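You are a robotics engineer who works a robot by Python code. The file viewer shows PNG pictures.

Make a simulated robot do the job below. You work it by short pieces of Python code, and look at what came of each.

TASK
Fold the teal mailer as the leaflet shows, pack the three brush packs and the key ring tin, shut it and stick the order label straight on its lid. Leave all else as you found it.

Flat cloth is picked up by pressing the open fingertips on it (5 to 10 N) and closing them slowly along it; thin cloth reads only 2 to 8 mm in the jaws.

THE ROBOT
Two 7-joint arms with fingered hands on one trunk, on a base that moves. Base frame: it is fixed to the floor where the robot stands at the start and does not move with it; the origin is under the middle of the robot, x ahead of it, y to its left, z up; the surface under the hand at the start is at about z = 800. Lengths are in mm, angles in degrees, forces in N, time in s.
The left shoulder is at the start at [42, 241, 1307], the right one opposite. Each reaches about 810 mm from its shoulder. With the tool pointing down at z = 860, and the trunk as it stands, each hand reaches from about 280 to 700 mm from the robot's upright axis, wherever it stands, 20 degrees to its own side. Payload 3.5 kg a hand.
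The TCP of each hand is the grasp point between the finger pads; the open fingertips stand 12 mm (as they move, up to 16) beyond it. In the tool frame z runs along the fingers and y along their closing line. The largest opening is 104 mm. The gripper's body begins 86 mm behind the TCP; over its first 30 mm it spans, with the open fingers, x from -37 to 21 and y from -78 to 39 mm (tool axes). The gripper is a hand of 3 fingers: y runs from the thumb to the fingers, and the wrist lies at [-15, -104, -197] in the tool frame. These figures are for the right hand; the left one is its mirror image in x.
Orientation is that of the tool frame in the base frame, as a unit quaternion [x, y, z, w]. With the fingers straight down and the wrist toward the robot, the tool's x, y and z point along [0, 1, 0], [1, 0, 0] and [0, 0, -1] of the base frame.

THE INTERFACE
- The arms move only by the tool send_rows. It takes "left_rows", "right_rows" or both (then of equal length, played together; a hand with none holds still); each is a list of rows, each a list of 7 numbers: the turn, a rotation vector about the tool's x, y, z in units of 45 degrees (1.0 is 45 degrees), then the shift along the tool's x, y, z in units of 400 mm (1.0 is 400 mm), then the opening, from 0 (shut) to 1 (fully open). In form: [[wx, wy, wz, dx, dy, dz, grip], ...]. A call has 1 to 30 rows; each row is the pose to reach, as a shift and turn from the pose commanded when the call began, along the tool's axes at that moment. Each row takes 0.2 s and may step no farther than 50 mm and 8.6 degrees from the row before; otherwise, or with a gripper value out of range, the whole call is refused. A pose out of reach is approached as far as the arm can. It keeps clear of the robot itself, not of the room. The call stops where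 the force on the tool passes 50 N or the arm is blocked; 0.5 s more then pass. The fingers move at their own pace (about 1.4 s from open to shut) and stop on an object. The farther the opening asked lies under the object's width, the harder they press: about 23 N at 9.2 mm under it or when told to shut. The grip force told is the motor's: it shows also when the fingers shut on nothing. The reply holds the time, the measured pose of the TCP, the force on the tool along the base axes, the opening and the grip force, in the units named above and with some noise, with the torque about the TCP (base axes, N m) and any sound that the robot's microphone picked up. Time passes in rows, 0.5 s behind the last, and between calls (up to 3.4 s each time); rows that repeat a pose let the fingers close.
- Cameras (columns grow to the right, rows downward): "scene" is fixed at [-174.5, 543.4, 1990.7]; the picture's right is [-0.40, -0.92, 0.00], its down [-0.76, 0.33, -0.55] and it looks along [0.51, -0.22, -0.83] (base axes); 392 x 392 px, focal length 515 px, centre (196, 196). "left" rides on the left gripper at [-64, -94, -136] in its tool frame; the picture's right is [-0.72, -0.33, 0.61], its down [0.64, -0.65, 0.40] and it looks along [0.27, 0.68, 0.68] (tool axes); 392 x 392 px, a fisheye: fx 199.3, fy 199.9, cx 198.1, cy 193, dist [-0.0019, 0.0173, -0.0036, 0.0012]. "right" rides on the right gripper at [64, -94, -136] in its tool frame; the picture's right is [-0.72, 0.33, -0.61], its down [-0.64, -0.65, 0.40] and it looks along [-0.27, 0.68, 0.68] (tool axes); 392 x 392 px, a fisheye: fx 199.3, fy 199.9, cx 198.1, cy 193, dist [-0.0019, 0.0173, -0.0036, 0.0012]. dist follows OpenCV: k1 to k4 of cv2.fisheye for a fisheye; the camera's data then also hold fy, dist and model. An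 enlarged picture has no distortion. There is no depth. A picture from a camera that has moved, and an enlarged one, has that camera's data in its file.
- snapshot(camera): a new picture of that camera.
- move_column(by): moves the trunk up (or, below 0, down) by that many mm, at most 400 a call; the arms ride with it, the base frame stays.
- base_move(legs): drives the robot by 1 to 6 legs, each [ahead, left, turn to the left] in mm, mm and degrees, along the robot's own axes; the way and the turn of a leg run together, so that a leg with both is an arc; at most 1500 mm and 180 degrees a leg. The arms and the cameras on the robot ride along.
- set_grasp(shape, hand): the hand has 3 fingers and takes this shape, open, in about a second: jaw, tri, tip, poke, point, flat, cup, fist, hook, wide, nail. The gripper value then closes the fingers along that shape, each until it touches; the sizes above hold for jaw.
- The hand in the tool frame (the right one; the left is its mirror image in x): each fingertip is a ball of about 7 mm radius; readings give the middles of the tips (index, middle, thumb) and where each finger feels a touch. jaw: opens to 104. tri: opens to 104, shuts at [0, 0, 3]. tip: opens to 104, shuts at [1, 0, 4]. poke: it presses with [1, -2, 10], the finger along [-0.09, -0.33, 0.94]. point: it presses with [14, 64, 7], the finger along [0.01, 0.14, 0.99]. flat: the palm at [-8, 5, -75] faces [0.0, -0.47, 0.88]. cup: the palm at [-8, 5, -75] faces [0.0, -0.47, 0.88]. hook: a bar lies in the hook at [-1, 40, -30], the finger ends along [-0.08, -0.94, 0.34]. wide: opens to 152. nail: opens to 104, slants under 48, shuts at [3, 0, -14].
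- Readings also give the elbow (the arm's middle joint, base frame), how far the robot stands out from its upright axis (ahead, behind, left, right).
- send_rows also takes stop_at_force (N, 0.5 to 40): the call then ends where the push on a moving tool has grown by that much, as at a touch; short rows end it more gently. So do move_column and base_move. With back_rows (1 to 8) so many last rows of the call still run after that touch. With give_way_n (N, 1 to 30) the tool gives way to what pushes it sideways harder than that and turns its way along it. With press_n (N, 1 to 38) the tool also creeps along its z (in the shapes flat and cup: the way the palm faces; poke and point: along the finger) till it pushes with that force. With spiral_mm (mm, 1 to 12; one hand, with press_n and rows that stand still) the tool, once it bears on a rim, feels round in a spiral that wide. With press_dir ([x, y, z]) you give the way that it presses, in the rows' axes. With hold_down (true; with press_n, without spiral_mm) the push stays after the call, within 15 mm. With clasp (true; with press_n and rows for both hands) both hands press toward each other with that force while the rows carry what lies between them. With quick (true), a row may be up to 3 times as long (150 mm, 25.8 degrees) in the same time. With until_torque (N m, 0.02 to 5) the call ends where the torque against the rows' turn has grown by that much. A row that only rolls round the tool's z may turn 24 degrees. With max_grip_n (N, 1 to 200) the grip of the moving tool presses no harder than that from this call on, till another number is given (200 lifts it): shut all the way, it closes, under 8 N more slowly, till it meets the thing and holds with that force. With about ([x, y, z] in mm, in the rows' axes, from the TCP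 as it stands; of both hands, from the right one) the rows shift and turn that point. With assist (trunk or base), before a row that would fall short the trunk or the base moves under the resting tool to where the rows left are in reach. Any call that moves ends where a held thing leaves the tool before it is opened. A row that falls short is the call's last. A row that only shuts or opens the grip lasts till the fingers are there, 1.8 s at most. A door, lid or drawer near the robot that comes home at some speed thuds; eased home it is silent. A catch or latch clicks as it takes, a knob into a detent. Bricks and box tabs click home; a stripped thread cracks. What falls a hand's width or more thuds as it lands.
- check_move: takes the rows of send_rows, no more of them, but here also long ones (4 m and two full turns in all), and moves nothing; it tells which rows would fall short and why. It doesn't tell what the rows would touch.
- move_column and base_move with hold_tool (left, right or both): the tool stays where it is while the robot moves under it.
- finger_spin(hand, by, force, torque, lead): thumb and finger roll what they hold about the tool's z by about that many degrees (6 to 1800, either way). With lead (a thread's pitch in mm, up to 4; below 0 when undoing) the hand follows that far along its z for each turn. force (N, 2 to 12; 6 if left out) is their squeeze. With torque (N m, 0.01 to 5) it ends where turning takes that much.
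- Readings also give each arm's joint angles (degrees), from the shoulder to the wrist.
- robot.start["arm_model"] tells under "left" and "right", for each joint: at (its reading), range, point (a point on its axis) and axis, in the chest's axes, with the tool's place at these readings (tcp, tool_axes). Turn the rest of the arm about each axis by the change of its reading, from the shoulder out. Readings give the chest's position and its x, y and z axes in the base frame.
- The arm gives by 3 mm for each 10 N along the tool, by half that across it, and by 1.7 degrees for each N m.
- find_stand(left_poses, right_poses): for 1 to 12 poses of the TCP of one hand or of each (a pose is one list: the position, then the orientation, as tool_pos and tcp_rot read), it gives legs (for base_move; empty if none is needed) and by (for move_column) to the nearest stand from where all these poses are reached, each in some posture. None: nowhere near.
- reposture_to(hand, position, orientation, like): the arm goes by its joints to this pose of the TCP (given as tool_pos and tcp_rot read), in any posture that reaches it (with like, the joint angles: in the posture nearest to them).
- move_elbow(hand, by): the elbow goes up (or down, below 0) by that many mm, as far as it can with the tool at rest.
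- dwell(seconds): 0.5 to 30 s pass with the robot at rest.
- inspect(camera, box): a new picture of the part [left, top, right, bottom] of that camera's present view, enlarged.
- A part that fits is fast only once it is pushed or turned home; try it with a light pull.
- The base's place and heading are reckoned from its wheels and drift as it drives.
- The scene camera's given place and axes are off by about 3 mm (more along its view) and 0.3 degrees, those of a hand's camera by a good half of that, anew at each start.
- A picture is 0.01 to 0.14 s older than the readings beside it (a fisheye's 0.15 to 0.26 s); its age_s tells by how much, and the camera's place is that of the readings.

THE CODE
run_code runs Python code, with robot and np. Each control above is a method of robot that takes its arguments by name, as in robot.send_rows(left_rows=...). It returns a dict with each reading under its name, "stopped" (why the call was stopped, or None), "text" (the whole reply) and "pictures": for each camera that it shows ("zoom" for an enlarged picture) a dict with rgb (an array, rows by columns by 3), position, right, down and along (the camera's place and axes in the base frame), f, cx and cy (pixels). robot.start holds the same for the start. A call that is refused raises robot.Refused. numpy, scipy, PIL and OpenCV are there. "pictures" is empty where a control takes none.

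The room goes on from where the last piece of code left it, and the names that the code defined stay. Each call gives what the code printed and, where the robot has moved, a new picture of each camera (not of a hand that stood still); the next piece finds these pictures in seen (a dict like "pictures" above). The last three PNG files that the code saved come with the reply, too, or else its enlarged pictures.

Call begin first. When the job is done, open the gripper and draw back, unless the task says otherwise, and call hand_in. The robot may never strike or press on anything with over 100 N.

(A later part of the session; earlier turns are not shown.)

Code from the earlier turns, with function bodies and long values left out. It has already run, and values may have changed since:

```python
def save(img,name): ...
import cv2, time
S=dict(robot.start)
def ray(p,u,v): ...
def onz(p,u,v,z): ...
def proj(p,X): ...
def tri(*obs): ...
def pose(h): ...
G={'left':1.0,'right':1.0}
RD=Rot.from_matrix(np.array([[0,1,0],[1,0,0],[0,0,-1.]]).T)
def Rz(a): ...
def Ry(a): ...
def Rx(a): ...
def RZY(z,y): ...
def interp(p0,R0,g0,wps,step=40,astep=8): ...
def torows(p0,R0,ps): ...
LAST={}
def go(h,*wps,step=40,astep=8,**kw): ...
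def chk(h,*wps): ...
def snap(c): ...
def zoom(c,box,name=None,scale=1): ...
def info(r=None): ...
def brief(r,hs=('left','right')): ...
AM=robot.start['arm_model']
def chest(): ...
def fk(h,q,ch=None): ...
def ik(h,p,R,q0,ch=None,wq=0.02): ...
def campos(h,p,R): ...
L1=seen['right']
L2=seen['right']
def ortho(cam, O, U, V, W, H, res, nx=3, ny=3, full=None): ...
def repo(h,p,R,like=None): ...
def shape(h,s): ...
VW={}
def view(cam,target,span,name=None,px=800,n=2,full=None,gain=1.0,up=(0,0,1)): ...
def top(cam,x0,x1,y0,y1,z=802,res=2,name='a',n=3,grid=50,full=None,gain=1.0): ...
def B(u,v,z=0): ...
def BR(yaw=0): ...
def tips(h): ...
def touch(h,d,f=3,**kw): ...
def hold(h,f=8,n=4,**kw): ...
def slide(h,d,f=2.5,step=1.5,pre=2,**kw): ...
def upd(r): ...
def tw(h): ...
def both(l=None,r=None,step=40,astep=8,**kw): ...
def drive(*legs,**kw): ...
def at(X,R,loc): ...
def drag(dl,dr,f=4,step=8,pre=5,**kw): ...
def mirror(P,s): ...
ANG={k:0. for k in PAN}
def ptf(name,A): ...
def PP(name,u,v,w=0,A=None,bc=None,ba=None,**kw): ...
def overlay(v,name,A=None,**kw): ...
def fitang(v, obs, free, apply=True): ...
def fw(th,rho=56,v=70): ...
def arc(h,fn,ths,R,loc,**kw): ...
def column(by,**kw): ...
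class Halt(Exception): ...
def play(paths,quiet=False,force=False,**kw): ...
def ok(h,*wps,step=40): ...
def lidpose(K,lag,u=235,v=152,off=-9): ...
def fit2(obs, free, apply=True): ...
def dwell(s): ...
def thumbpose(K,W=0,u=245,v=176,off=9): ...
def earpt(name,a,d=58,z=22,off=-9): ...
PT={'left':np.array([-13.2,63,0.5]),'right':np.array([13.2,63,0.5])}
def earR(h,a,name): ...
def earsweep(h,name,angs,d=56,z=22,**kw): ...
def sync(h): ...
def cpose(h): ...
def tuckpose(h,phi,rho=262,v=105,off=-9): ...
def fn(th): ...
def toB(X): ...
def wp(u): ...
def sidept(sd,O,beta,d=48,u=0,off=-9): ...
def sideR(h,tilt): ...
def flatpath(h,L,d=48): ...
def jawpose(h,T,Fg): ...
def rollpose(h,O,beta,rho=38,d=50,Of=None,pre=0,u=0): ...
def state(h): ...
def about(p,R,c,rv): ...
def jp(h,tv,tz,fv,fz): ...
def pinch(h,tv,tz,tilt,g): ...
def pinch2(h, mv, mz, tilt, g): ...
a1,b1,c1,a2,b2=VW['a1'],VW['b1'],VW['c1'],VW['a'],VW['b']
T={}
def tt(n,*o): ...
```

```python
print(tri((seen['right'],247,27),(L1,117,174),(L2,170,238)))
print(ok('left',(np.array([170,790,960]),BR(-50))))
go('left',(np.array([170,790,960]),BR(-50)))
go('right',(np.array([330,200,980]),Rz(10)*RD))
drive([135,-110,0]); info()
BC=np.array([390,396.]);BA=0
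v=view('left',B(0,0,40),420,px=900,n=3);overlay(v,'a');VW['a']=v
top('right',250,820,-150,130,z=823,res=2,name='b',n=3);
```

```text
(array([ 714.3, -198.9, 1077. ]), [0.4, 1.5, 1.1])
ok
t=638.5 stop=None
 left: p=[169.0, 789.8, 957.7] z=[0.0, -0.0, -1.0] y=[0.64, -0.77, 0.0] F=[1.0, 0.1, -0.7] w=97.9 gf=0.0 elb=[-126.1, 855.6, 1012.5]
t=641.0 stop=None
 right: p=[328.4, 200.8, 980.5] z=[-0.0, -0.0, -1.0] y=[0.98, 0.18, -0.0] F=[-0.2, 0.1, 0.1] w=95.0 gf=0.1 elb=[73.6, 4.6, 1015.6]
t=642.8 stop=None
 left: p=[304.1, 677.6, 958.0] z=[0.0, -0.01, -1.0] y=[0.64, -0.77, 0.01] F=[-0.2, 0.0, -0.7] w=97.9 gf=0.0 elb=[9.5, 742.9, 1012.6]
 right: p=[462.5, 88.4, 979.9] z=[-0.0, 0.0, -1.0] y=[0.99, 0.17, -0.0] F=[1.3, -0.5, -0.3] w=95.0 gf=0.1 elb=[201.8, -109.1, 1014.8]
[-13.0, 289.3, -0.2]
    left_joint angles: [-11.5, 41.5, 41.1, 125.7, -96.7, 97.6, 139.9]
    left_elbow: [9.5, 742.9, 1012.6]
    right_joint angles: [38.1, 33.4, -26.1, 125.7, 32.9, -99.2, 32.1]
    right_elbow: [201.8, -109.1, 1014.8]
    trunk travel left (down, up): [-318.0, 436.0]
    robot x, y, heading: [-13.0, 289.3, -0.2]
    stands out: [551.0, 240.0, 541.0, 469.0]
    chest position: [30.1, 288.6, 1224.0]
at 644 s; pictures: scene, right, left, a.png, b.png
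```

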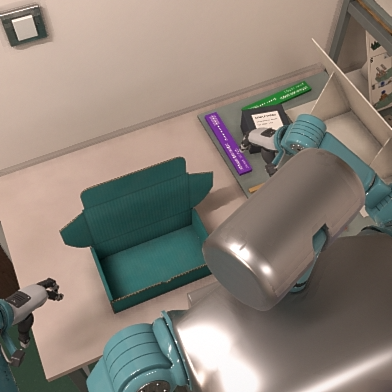

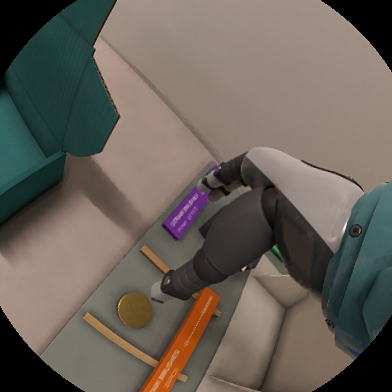

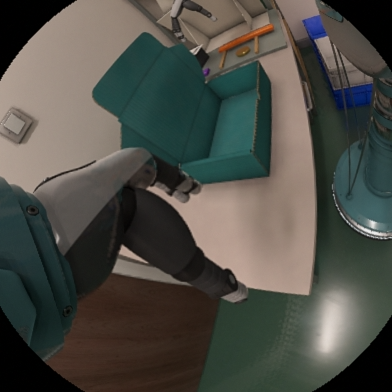

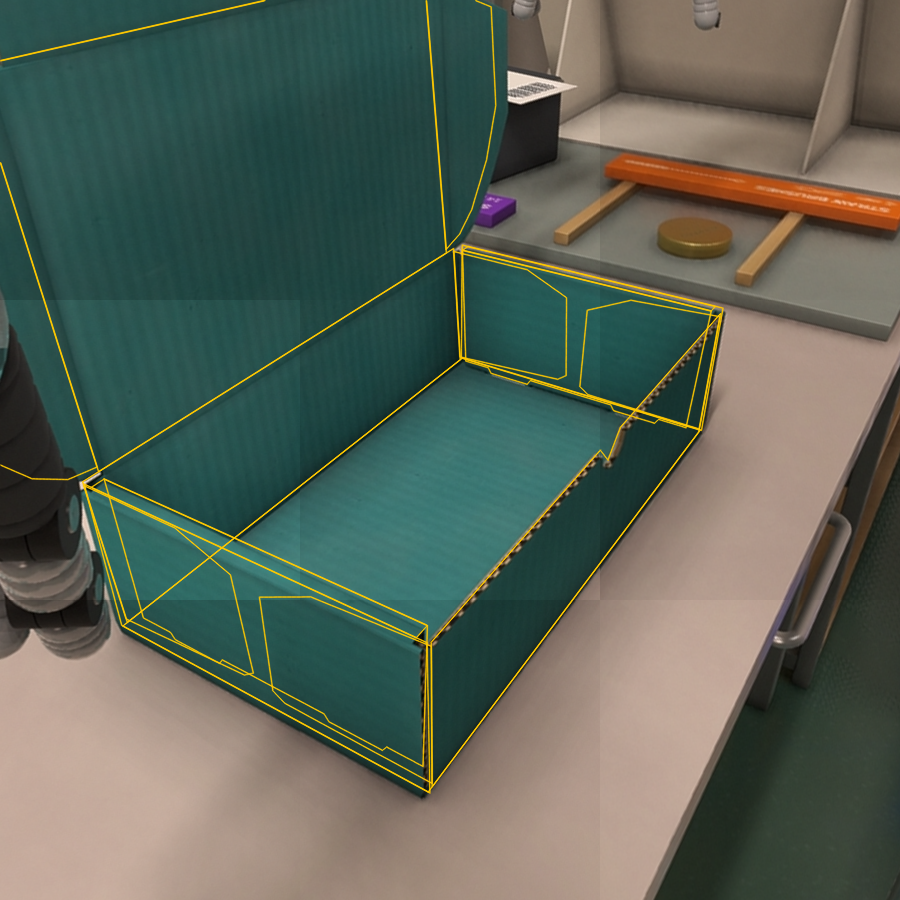

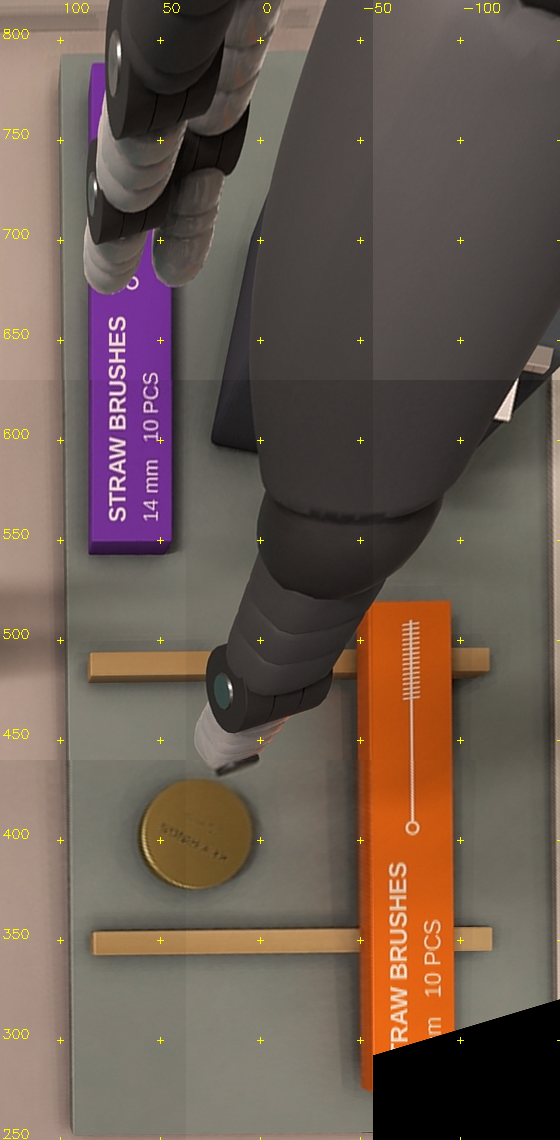

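```python
p=snap('scene'); save(cv2.resize(p['rgb'],None,fx=2.4,fy=2.4,interpolation=cv2.INTER_CUBIC),'a.png')
top('scene',200,880,-420,260,z=820,res=1.4,name='b')
view('left',B(0,0,60),520,'c')
```

```text
at 649 s; pictures: a.png, b.png, c.png
```

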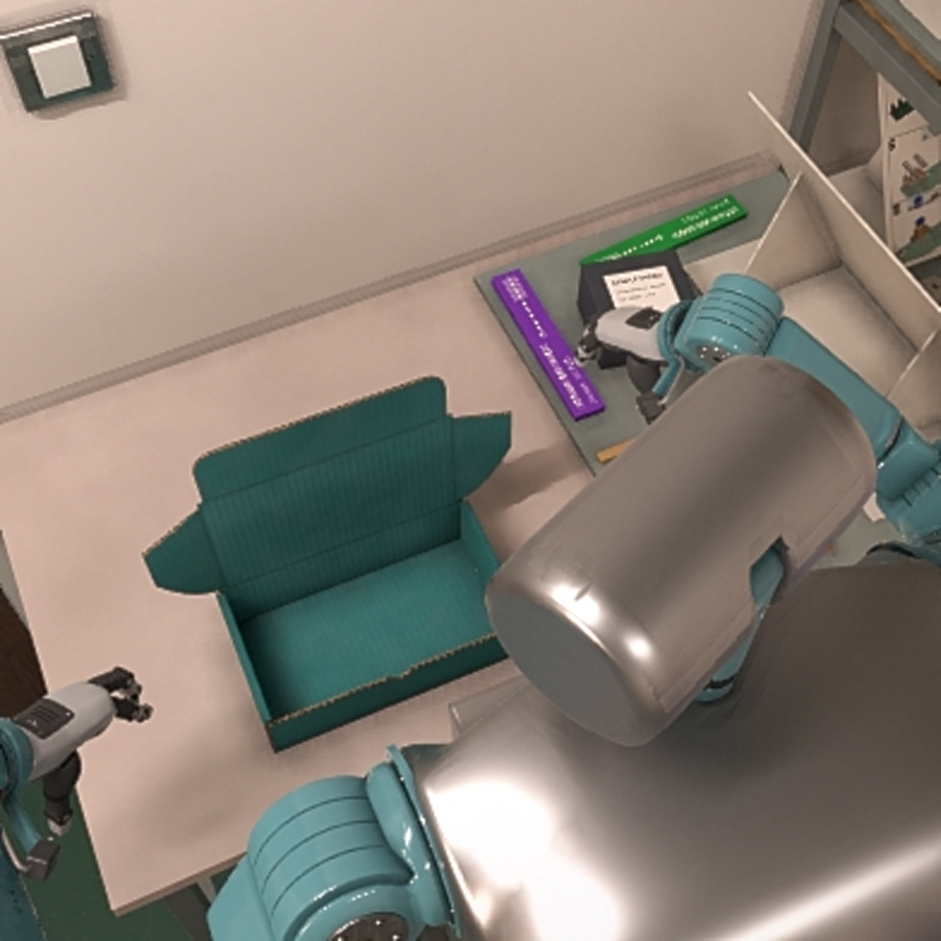

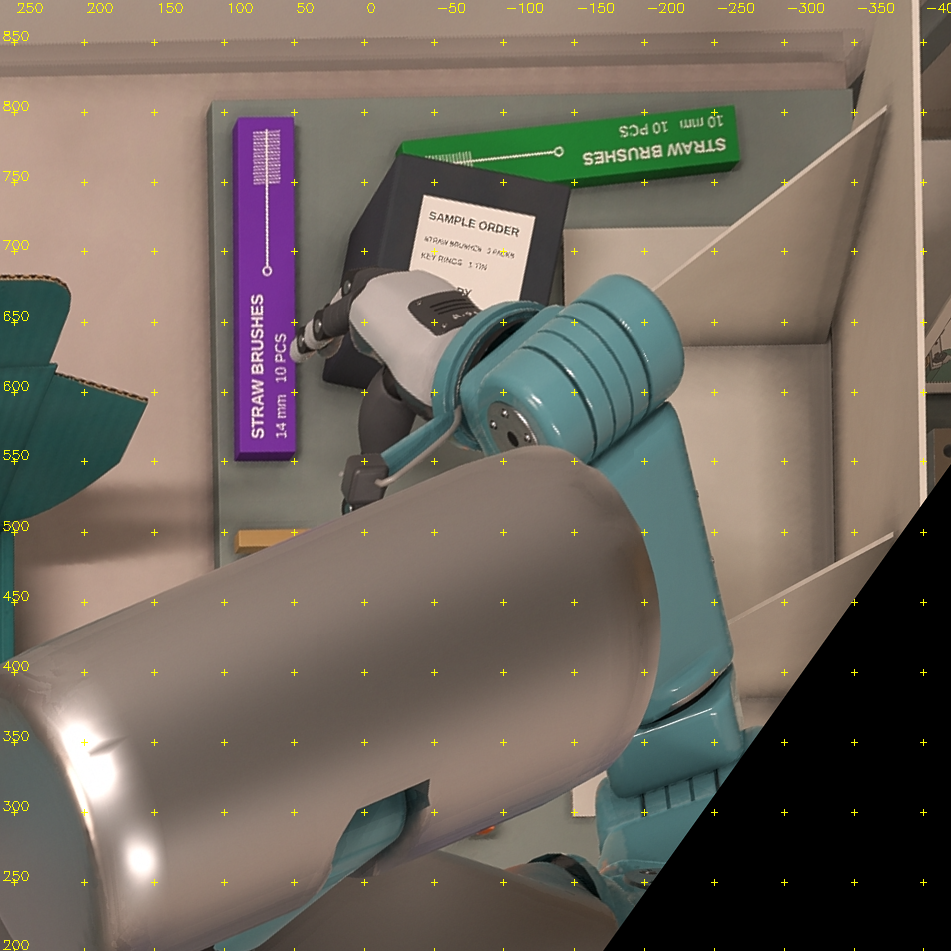

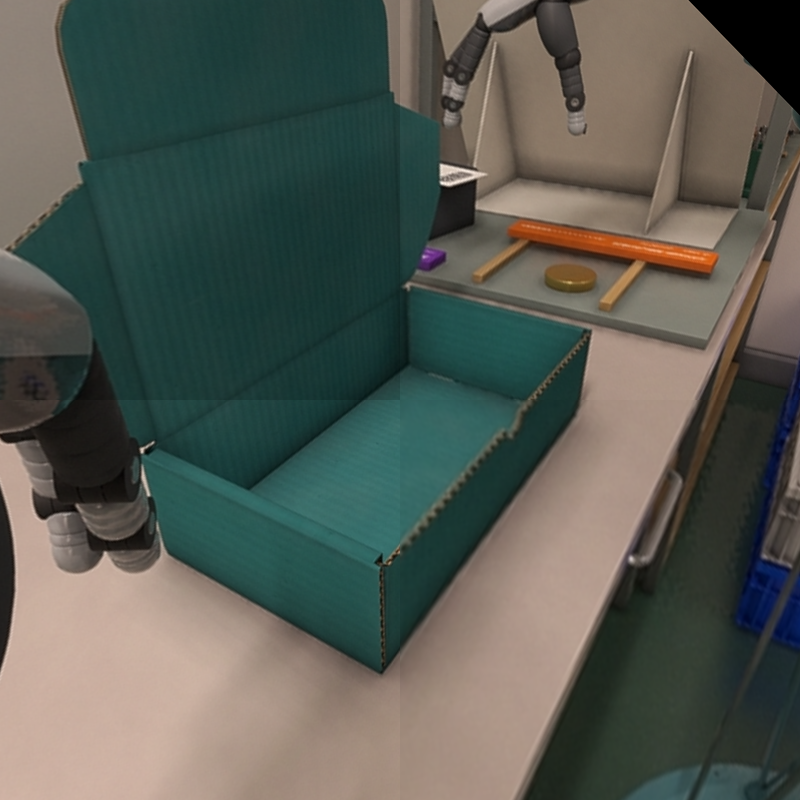

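```python
h='right'
print(S['right_joint angles'], AM[h]['range'])
q=np.array(S['right_joint angles'],float)
for p,yaw in [((440,40,980),-30),((410,-30,950),-60),((395,-70,920),-90),((395,-70,828),-90),((395,-70,950),-90),((380,50,960),-45),((350,200,960),0),((370,396,930),0),((400,396,815),0)]:
    q,e1,e2=ik(h,np.array(p,float),Rz(yaw)*RD,q)
    pts=fk(h,q)[2]
    print(p,yaw,np.round(q),round(e1,1),round(e2,1),'elbow',np.round(pts[3]))
print(ok(h,((410,-30,950),Rz(-60)*RD,0.6),((395,-70,920),Rz(-90)*RD),((395,-70,828),)))
print(robot.check_move(right_rows=torows(*cpose(h),interp(*cpose(h),1,[((410,-30,950),Rz(-60)*RD,0.6),((395,-70,920),Rz(-90)*RD),((395,-70,828),)])))['text'])
```

```text
[38.1, 33.4, -26.1, 125.7, 32.9, -99.2, 32.1] [[-66.0, 170.0], [-23.0, 147.0], [-147.0, 147.0], [2.0, 144.0], [-164.0, 164.0], [-115.0, 115.0], [-172.0, 172.0]]
(440, 40, 980) -30 [  49.   43.  -45.  130.   27. -115.   79.] 0.0 0.0 elbow [ 219. -145. 1063.]
(410, -30, 950) -60 [  66.   57.  -70.  128.   41. -115.  118.] 0.0 0.0 elbow [ 210. -192. 1134.]
(395, -70, 920) -90 [  77.   57.  -87.  118.   55. -115.  148.] 0.0 0.0 elbow [ 221. -192. 1159.]
(395, -70, 828) -90 [  68.   53.  -93.  108.   46. -104.  150.] 0.0 0.0 elbow [ 225. -177. 1123.]
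(395, -70, 950) -90 [  87.   58.  -93.  120.   61. -115.  149.] 0.0 0.0 elbow [ 225. -195. 1189.]
(380, 50, 960) -45 [  90.   49.  -99.  138.   50. -109.  131.] 0.0 0.0 elbow [ 264. -163. 1193.]
(350, 200, 960) 0 [  92.   30. -103.  141.   42.  -97.  111.] 0.0 0.0 elbow [ 320.  -82. 1195.]
(370, 396, 930) 0 [  86.   -8. -100.  102.   44.  -97.  111.] 0.0 0.0 elbow [ 338.  113. 1164.]
(400, 396, 815) 0 [  76.   -9. -111.   86.   33.  -82.  110.] 0.0 0.0 elbow [ 320.  119. 1108.]
ok
every row is in reach
right fingertips at the last pose, as now bent (base frame): [[399.0, -129.0, 825.0], [382.0, -130.0, 824.0], [393.0, -12.0, 827.0]]
at 651 s; pictures: scene
```

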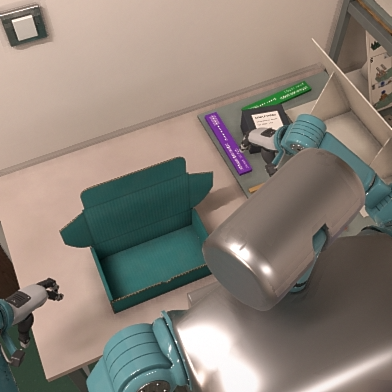

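```python
column(70)
go('right',((430,10,990),Rz(-30)*RD,0.6)); info()
go('right',((405,-40,940),Rz(-65)*RD,0.6)); info()
```

```text
t=654.1 stop=None
 left: p=[303.9, 677.0, 1027.2] z=[0.0, -0.01, -1.0] y=[0.64, -0.77, 0.0] F=[-0.3, 0.1, 0.0] w=97.9 gf=0.1 elb=[-5.6, 764.7, 1109.5]
 right: p=[461.0, 88.8, 1049.2] z=[-0.01, 0.0, -1.0] y=[0.98, 0.17, -0.01] F=[0.4, 0.1, -0.1] w=95.0 gf=0.2 elb=[195.0, -101.0, 1085.6]
[14.4, 289.2, 1293.7]
t=655.6 stop=None
 right: p=[428.9, 9.9, 991.5] z=[-0.0, -0.0, -1.0] y=[0.86, -0.5, 0.0] F=[0.7, -0.9, 0.4] w=61.8 gf=0.1 elb=[138.6, -103.5, 1054.0]
    left_joint angles: [-16.8, 48.4, 37.3, 123.2, -94.4, 89.3, 141.1]
    left_elbow: [-5.2, 769.6, 1108.6]
    right_joint angles: [22.8, 32.3, -23.5, 125.7, 7.6, -107.0, 57.4]
    right_elbow: [138.6, -103.5, 1054.0]
    right joints allow a turn about the tool's z of: [10.0, -250.0]
    trunk travel left (down, up): [-388.0, 366.0]
    robot x, y, heading: [-12.6, 288.9, -0.2]
    stands out: [501.0, 240.0, 555.0, 464.0]
    chest position: [14.2, 289.2, 1293.7]
t=657.1 stop=None
 right: p=[404.7, -40.4, 941.4] z=[-0.0, -0.0, -1.0] y=[0.42, -0.91, -0.0] F=[-0.1, 0.3, -0.5] w=63.1 gf=0.1 elb=[114.3, -59.2, 1021.3]
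    left_joint angles: [-16.8, 48.4, 37.3, 123.2, -94.4, 89.3, 141.1]
    left_elbow: [-5.2, 765.5, 1109.6]
    right_joint angles: [15.8, 22.2, -16.9, 117.3, -13.1, -115.1, 73.1]
    right_elbow: [114.3, -59.2, 1021.3]
    right joints allow a turn about the tool's z of: [0.0, -280.0]
    trunk travel left (down, up): [-388.0, 366.0]
    robot x, y, heading: [-12.6, 288.9, -0.2]
    stands out: [458.0, 240.0, 555.0, 413.0]
    chest position: [13.9, 289.6, 1294.2]
at 657 s; pictures: scene, right, left
```

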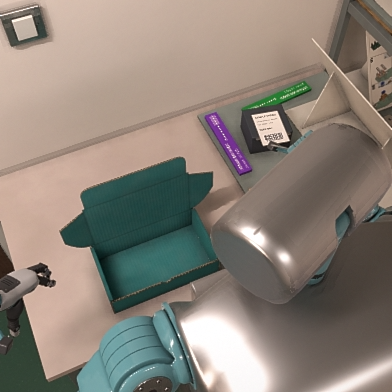

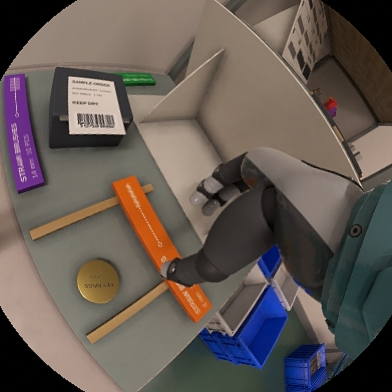

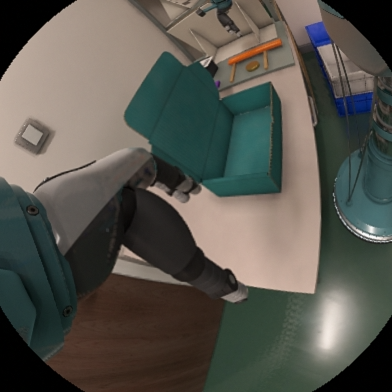

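```python
go('right',((400,-60,895),Rz(-90)*RD,0.6)); info()
top('right',250,550,-180,120,z=831.5,res=3,name='a')
top('right',500,820,-180,140,z=823,res=3,name='b')
```

```text
t=660.6 stop=None
 right: p=[399.6, -61.2, 895.0] z=[0.0, 0.0, -1.0] y=[-0.0, -1.0, -0.0] F=[-0.7, 0.8, 0.7] w=63.1 gf=0.0 elb=[121.0, -2.8, 1008.5]
    left_joint angles: [-16.8, 48.4, 37.3, 123.2, -94.4, 89.3, 141.1]
    left_elbow: [-5.2, 765.5, 1109.6]
    right_joint angles: [16.1, 10.2, -8.9, 103.3, -27.7, -115.3, 84.3]
    right_elbow: [121.0, -2.8, 1008.5]
    right joints allow a turn about the tool's z of: [140.0, -290.0]
    trunk travel left (down, up): [-388.0, 366.0]
    robot x, y, heading: [-12.6, 288.9, -0.2]
    stands out: [495.0, 240.0, 555.0, 414.0]
    chest position: [14.0, 289.1, 1294.0]
at 662 s; pictures: scene, right, a.png, b.png
```

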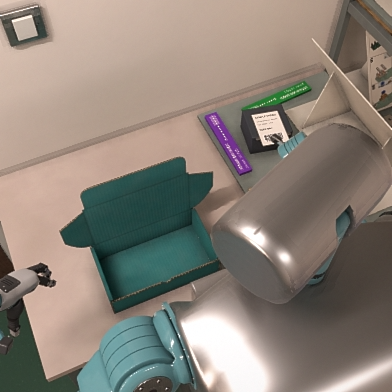

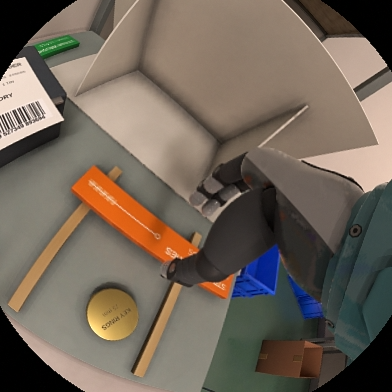

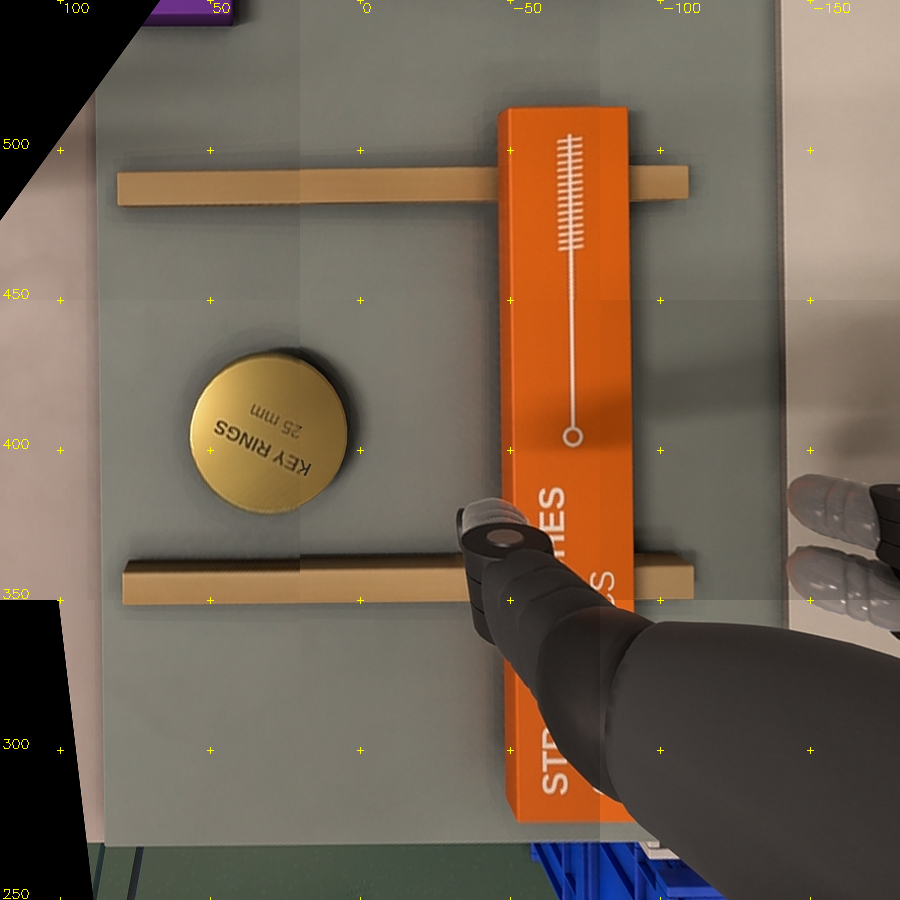

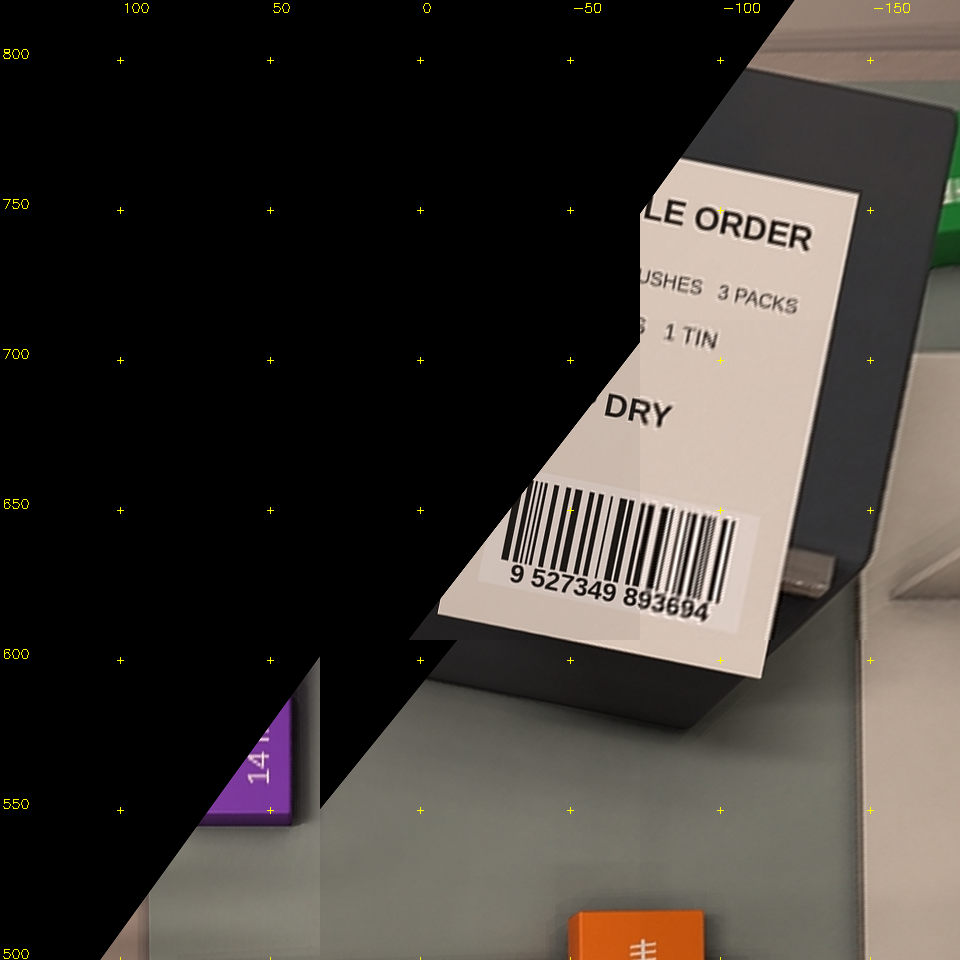

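```python
R=Rz(-89.5)*RD
go('right',((396.5,-70.8,860),R,0.55),quiet=True)
go('right',((396.5,-70.8,829),R),step=10,stop_at_force=4); print(tips('right').round(1))
p,_=cpose('right')
go('right',(p,R,0.42),(p,R,0.42),quiet=True)
go('right',(p,R,0.0),(p,R,0.0),(p,R,0.0),max_grip_n=10); print(tips('right').round(1), S['right_fingertips'])
print(LAST['r']['text'])
```

```text
t=666.6 stop=None
 right: p=[396.1, -71.4, 830.5] z=[-0.0, 0.0, -1.0] y=[0.01, -1.0, -0.0] F=[0.1, -0.2, -0.3] w=57.1 gf=0.1 elb=[101.8, -0.2, 1002.5]
[[ 402.9 -107.   826.4]
 [ 385.9 -106.1  825.4]
 [ 395.8  -35.3  826.7]]
t=669.4 stop=None
 right: p=[396.1, -71.4, 830.4] z=[-0.0, 0.0, -1.0] y=[0.01, -1.0, -0.0] F=[-0.4, -0.3, -0.3] w=35.6 gf=9.9 elb=[101.8, -0.2, 1002.5]
[[402.  -96.9 826.2]
 [384.9 -96.5 826.4]
 [396.1 -46.2 827.7]] [[5.7, 25.5, 4.1], [-11.4, 25.0, 3.9], [0.2, -25.2, 2.8]]
t: 669.4
left_tool_pos: [304.4, 677.2, 1028.8]
left_tcp_rot: [0.94, 0.34, 0.0, 0.003]
left_wrist_force: [-0.5, -0.7, 0.0]
left_mean force: [-0.19, -0.01, 0.06]
left_ft_torque: [0.01, 0.04, -0.01]
left_gripper_width: 97.9
left_grasp_force: 0.0
left_shape: jaw
left_fingertips: [[-6.2, 55.8, 4.1], [11.6, 58.3, 3.8], [-0.8, -58.6, 1.7]]
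left_joint angles: [-16.8, 48.4, 37.3, 123.2, -94.4, 89.3, 141.1]
left_elbow: [-4.1, 765.7, 1110.1]
right_tool_pos: [396.1, -71.4, 830.4]
right_tcp_rot: [1.0, 0.003, 0.0, -0.001]
right_wrist_force: [-0.4, -0.3, -0.3]
right_mean force: [0.1, -0.05, -0.04]
right_ft_torque: [0.01, -0.01, -0.03]
right_gripper_width: 35.6
right_grasp_force: 9.9
right_shape: jaw
right_fingertips: [[5.7, 25.5, 4.1], [-11.4, 25.0, 3.9], [0.2, -25.2, 2.8]]
right_touch: [[6.5, 19.6, 4.1], [-10.9, 19.9, 4.2], [0.6, -20.6, 3.4]]
right_joint angles: [12.3, 9.7, -7.5, 94.0, -26.9, -103.0, 89.3]
right_elbow: [101.8, -0.2, 1002.5]
right joints allow a turn about the tool's z of: [120.0, -280.0]
trunk travel left (down, up): [-388.0, 366.0]
robot x, y, heading: [-12.6, 288.9, -0.2]
stands out: [490.0, 240.0, 555.0, 419.0]
chest position: [14.0, 289.2, 1294.0]
chest axes: [[0.9977, -0.0091, -0.0678], [0.0091, 1.0, 0.0], [0.0678, -0.0006, 0.9977]]
stops so far: 1
at 669 s; pictures: scene, right
```

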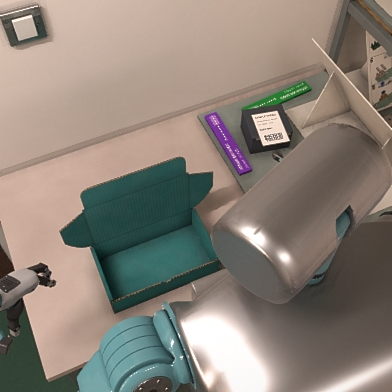

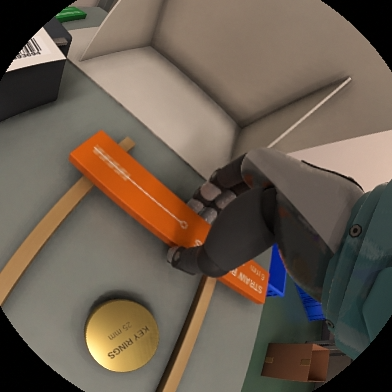

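```python
go('right',((396,-71,850),),step=7,quiet=True)
go('right',((396,-66,900),),step=15)
go('right',((385,10,925),Rz(-65)*RD),((365,90,935),Rz(-10)*RD),((360,150,935),RD),step=25,astep=6)
go('right',((375,396,925),RD),step=30); info()
v=view('right',B(0,0,40),420,'a'); overlay(v,'a',ANG)
v=view('left',B(0,0,60),420,'b'); overlay(v,'b',ANG)
```

```text
t=674.0 stop=None
 right: p=[395.8, -66.7, 900.7] z=[0.0, 0.0, -1.0] y=[0.01, -1.0, -0.0] F=[0.4, -0.3, 0.7] w=35.9 gf=10.1 elb=[116.5, -1.8, 1004.8]
t=678.1 stop=None
 right: p=[360.1, 149.3, 936.0] z=[-0.0, -0.0, -1.0] y=[1.0, -0.0, -0.0] F=[-0.2, -0.4, 0.0] w=34.2 gf=10.5 elb=[79.0, -43.2, 1006.8]
t=680.4 stop=None
 right: p=[373.6, 394.2, 925.6] z=[0.0, -0.0, -1.0] y=[1.0, 0.0, 0.0] F=[0.5, -0.2, -0.8] w=34.2 gf=10.1 elb=[196.6, 119.4, 1049.5]
    left_joint angles: [-16.8, 48.4, 37.3, 123.2, -94.4, 89.3, 141.1]
    left_elbow: [-6.4, 767.9, 1108.4]
    right_joint angles: [36.0, -9.0, -69.6, 92.5, -8.0, -98.9, 67.6]
    right_elbow: [196.6, 119.4, 1049.5]
    right joints allow a turn about the tool's z of: [0.0, -160.0]
    trunk travel left (down, up): [-388.0, 366.0]
    robot x, y, heading: [-12.6, 288.9, -0.2]
    stands out: [445.0, 240.0, 555.0, 301.0]
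    chest position: [13.7, 288.6, 1293.7]
at 682 s; pictures: scene, right, a.png, b.png
```

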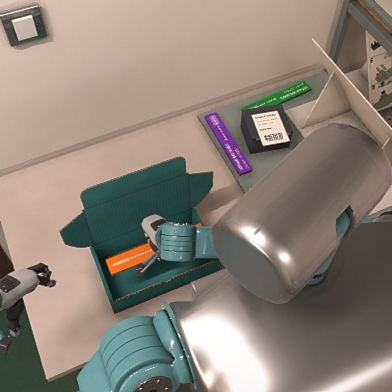

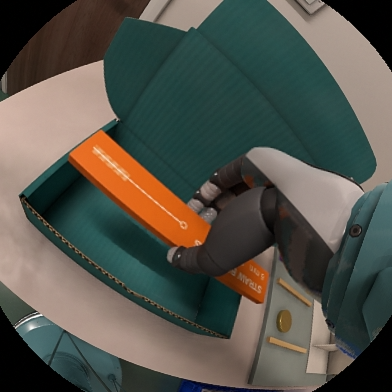

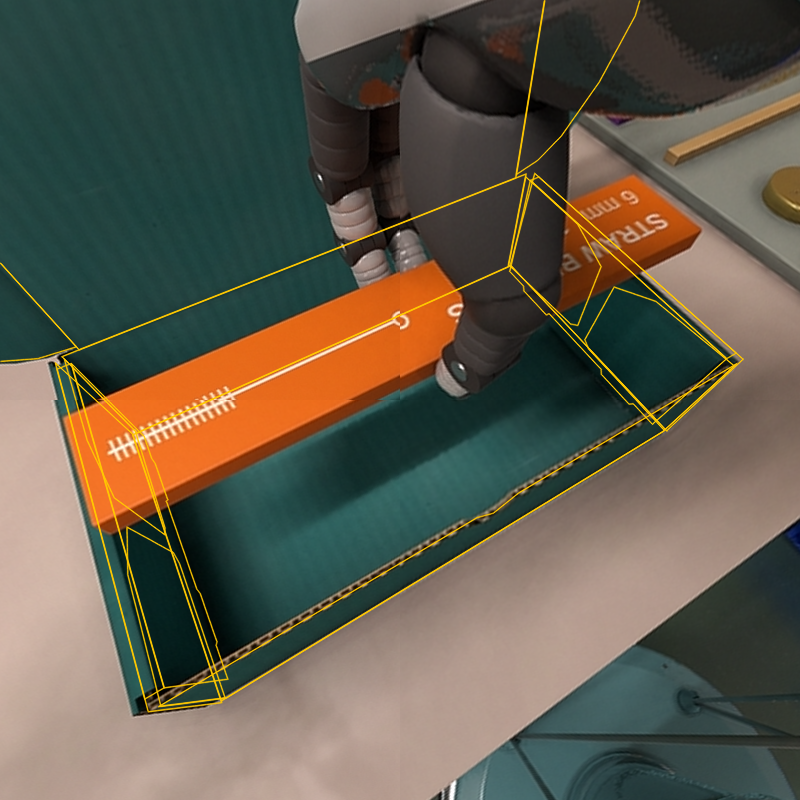

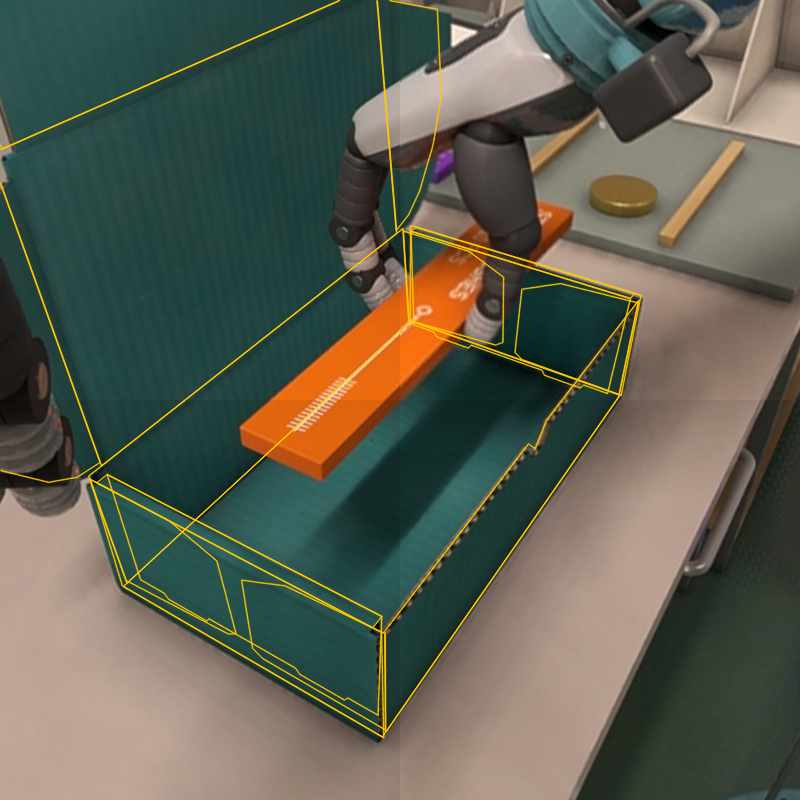

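```python
def place(h,u,v,zt,yaw=0,g=0.52,f=2.5):
    R=BR(yaw); X=B(u,v,0)
    go(h,((X[0],X[1],905),R),step=20,quiet=True)
    go(h,((X[0],X[1],zt+12),R),step=10,stop_at_force=3)
    if LAST['r']['stopped']: raise Halt('early touch')
    touch(h,(0,0,-16),f)
    p,_=pose(h)
    return p
p=place('right',8,2,814.5)
view('left',B(0,0,40),380,'a')
```

```text
t=688.2 stop=None
 right: p=[399.6, 396.9, 826.5] z=[0.0, -0.0, -1.0] y=[1.0, 0.0, 0.0] F=[0.1, -0.2, -0.4] w=34.2 gf=10.2 elb=[226.9, 114.0, 1069.2]
t=689.8 stop=stopped in row 4 (right hand): the force on the tool changed by as much as was asked; the commanded pose now lies on the row's line, as far along as the tool got
 right: p=[397.8, 397.0, 814.7] z=[0.0, -0.0, -1.0] y=[1.0, 0.0, 0.0] F=[0.3, 0.6, -0.3] w=34.1 gf=10.1 elb=[226.1, 117.8, 1070.7]
at 690 s; pictures: scene, right, a.png
```

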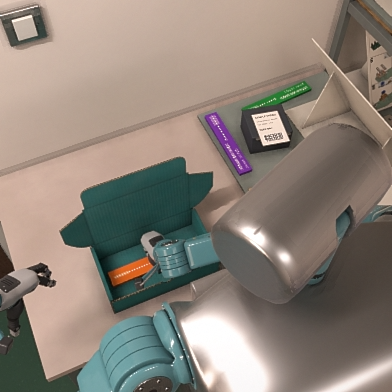

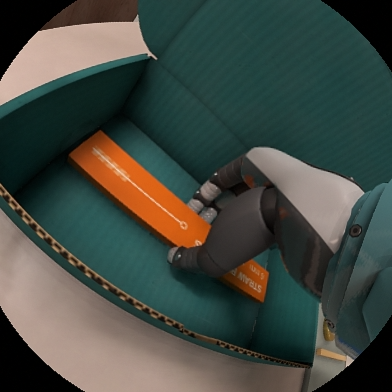

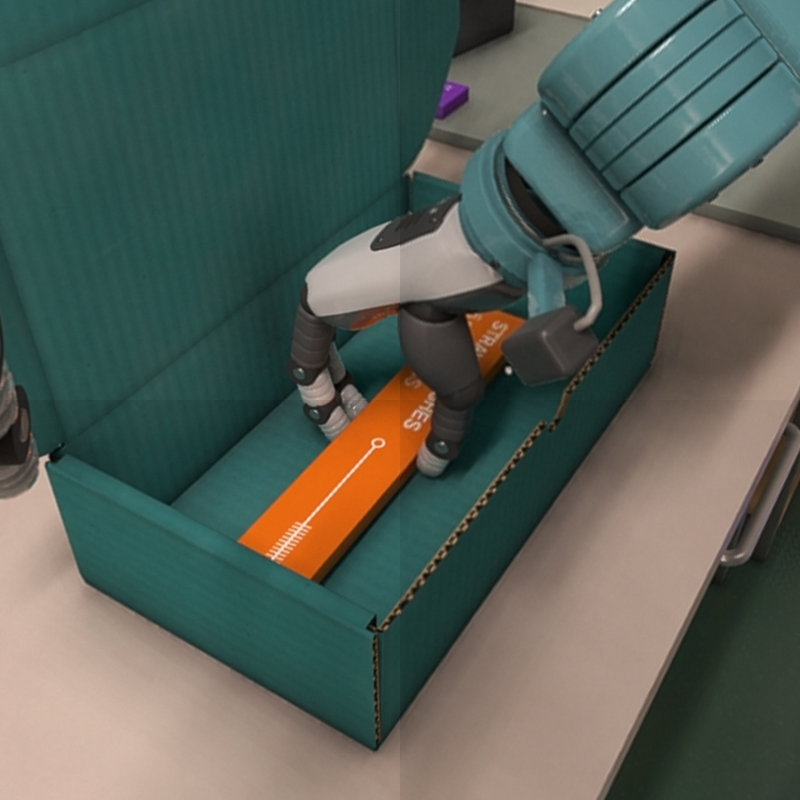

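```python
p,R=pose('right'); p=p+[0,0,1]
go('right',(p,RD,0.47),(p,RD,0.47),(p,RD,0.47),quiet=True)
go('right',(p+[0,0,25],),step=8,quiet=True)
go('right',(p+[-5,0,90],),(B(-10,-20,140),),step=30)
top('right',290,490,240,560,z=815.5,res=3,name='a')
```

```text
t=696.0 stop=None
 right: p=[380.3, 376.1, 940.3] z=[0.0, -0.0, -1.0] y=[1.0, -0.01, 0.0] F=[0.0, 0.4, 0.1] w=48.3 gf=0.2 elb=[271.3, 82.7, 1110.7]
at 696 s; pictures: scene, right, a.png
```

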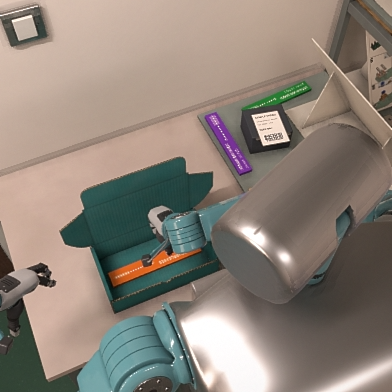

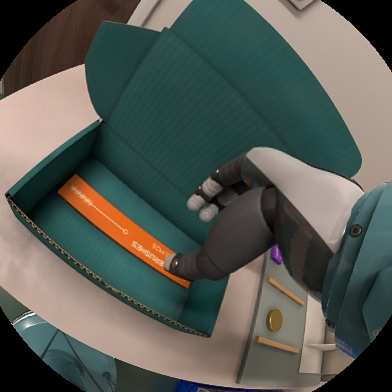

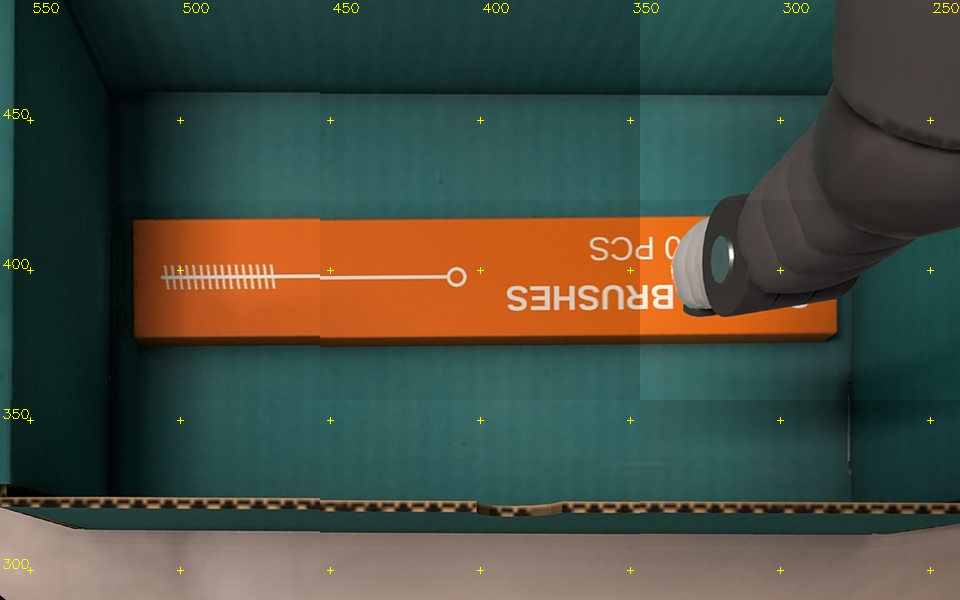

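```python
BC[1]=398
go('right',((365,150,945),RD),step=35,quiet=True)
go('right',((440,80,960),Rz(-20)*RD),step=35,quiet=True)
shape('right','point'); print(PT['right'], G)
R=Rz(-22)*RD
go('right',(at((660,65,930),R,PT['right']),R),step=30); info(); print(tips('right').round(1))
top('right',470,820,-60,260,z=823,res=2.6,name='a')
view('left',(560,130,920),420,'b')
```

```text
right point [[14.1, 67.3, -2.6], [-10.2, -7.1, -55.4], [18.6, 35.2, -28.3]] 0.0
[13.2 63.   0.5] {'left': 1.0, 'right': 1.0}
t=705.1 stop=None
 right: p=[595.7, 77.1, 928.8] z=[-0.01, -0.0, -1.0] y=[0.93, -0.37, -0.01] F=[0.1, -0.5, -0.2] w=0.0 gf=0.0 elb=[278.8, -66.7, 1167.3]
    left_joint angles: [-16.8, 48.4, 37.3, 123.2, -94.4, 89.3, 141.1]
    left_elbow: [-6.4, 767.5, 1109.7]
    right_joint angles: [64.6, 27.6, -73.6, 74.8, 29.6, -72.0, 73.0]
    right_elbow: [278.8, -66.7, 1167.3]
    right joints allow a turn about the tool's z of: [60.0, -90.0]
    trunk travel left (down, up): [-388.0, 366.0]
    robot x, y, heading: [-12.6, 288.9, -0.2]
    stands out: [682.0, 240.0, 554.0, 430.0]
    chest position: [13.9, 287.8, 1292.9]
[[659.9  67.  928. ]
 [586.5  70.2 987.5]
 [630.7  82.1 955.2]]
at 707 s; pictures: scene, right, a.png, b.png
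```

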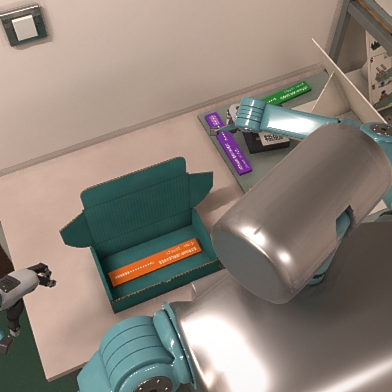

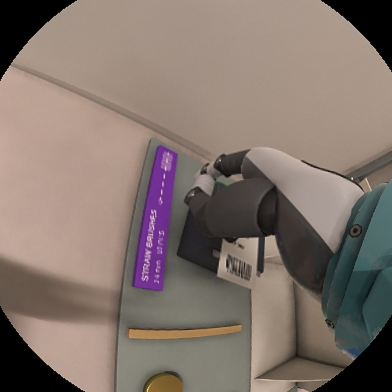

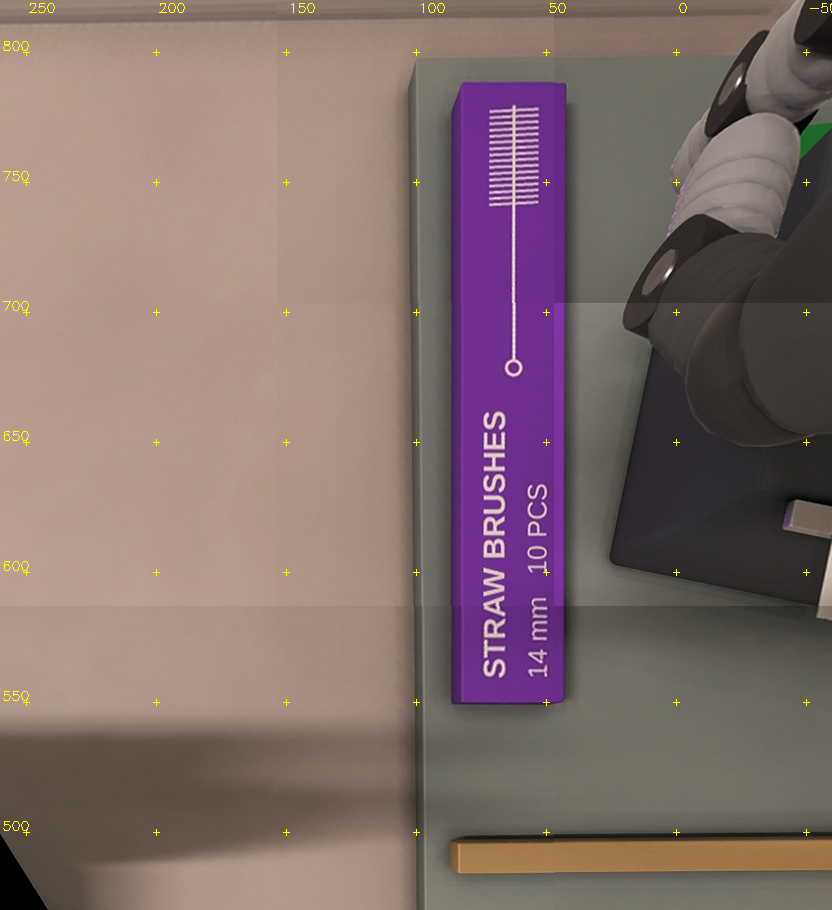

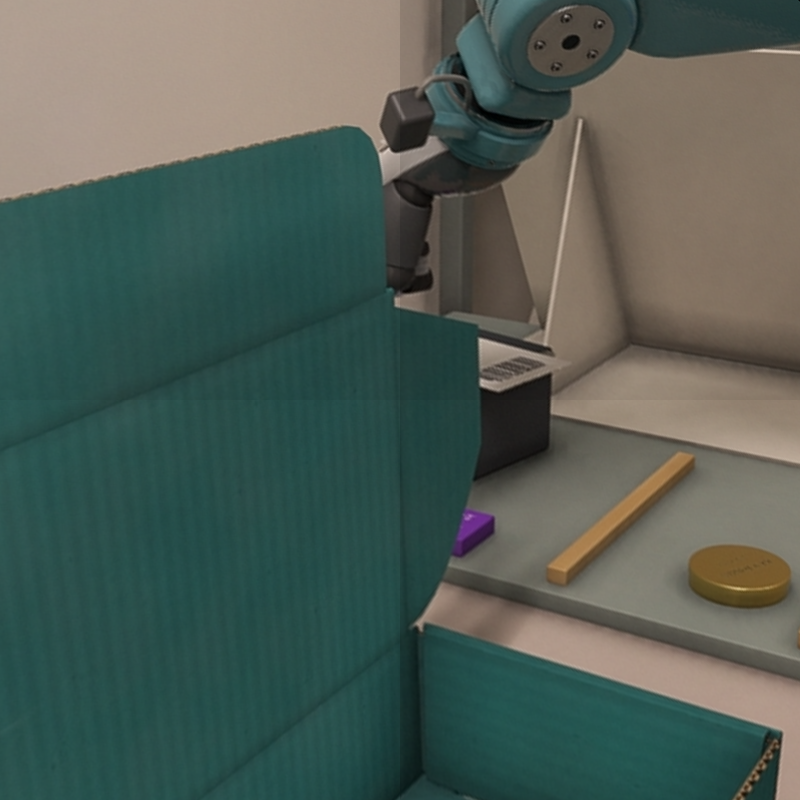

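```python
R=Rz(-22)*RD
P_=np.array(S['right_fingertips'][0]); print(P_)
go('right',(at((667,63,880),R,P_),R),(at((667,63,842),R,P_),R),step=20,quiet=True); print(tips('right').round(1))
touch('right',(0,0,-18),2); print(tips('right').round(1))
slide('right',(-38,24,0),f=3.5,step=4,pre=4); print(tips('right').round(1))
top('right',470,820,-60,260,z=823,res=2.6,name='a')
```

```text
[14.4 63.4  0.4]
[[667.6  63.2 839.9]
 [594.1  66.8 899.3]
 [638.4  78.4 867. ]]
t=712.1 stop=stopped in row 4 (right hand): the force on the tool changed by as much as was asked; the commanded pose now lies on the row's line, as far along as the tool got
 right: p=[602.8, 73.6, 828.6] z=[-0.0, -0.0, -1.0] y=[0.93, -0.37, -0.0] F=[-0.1, -0.2, 1.5] w=95.8 gf=0.1 elb=[274.2, -30.3, 1127.3]
[[667.   63.3 828.1]
 [593.4  66.9 887.2]
 [637.7  78.6 855.1]]
t=715.7 stop=None
 right: p=[565.3, 98.8, 828.8] z=[0.01, -0.0, -1.0] y=[0.93, -0.37, 0.01] F=[0.7, -0.9, 5.0] w=95.8 gf=0.0 elb=[260.3, -45.9, 1114.9]
[[627.6  89.  828.7]
 [555.3  92.  887.4]
 [599.9 103.8 855.6]]
at 716 s; pictures: scene, right, a.png
```

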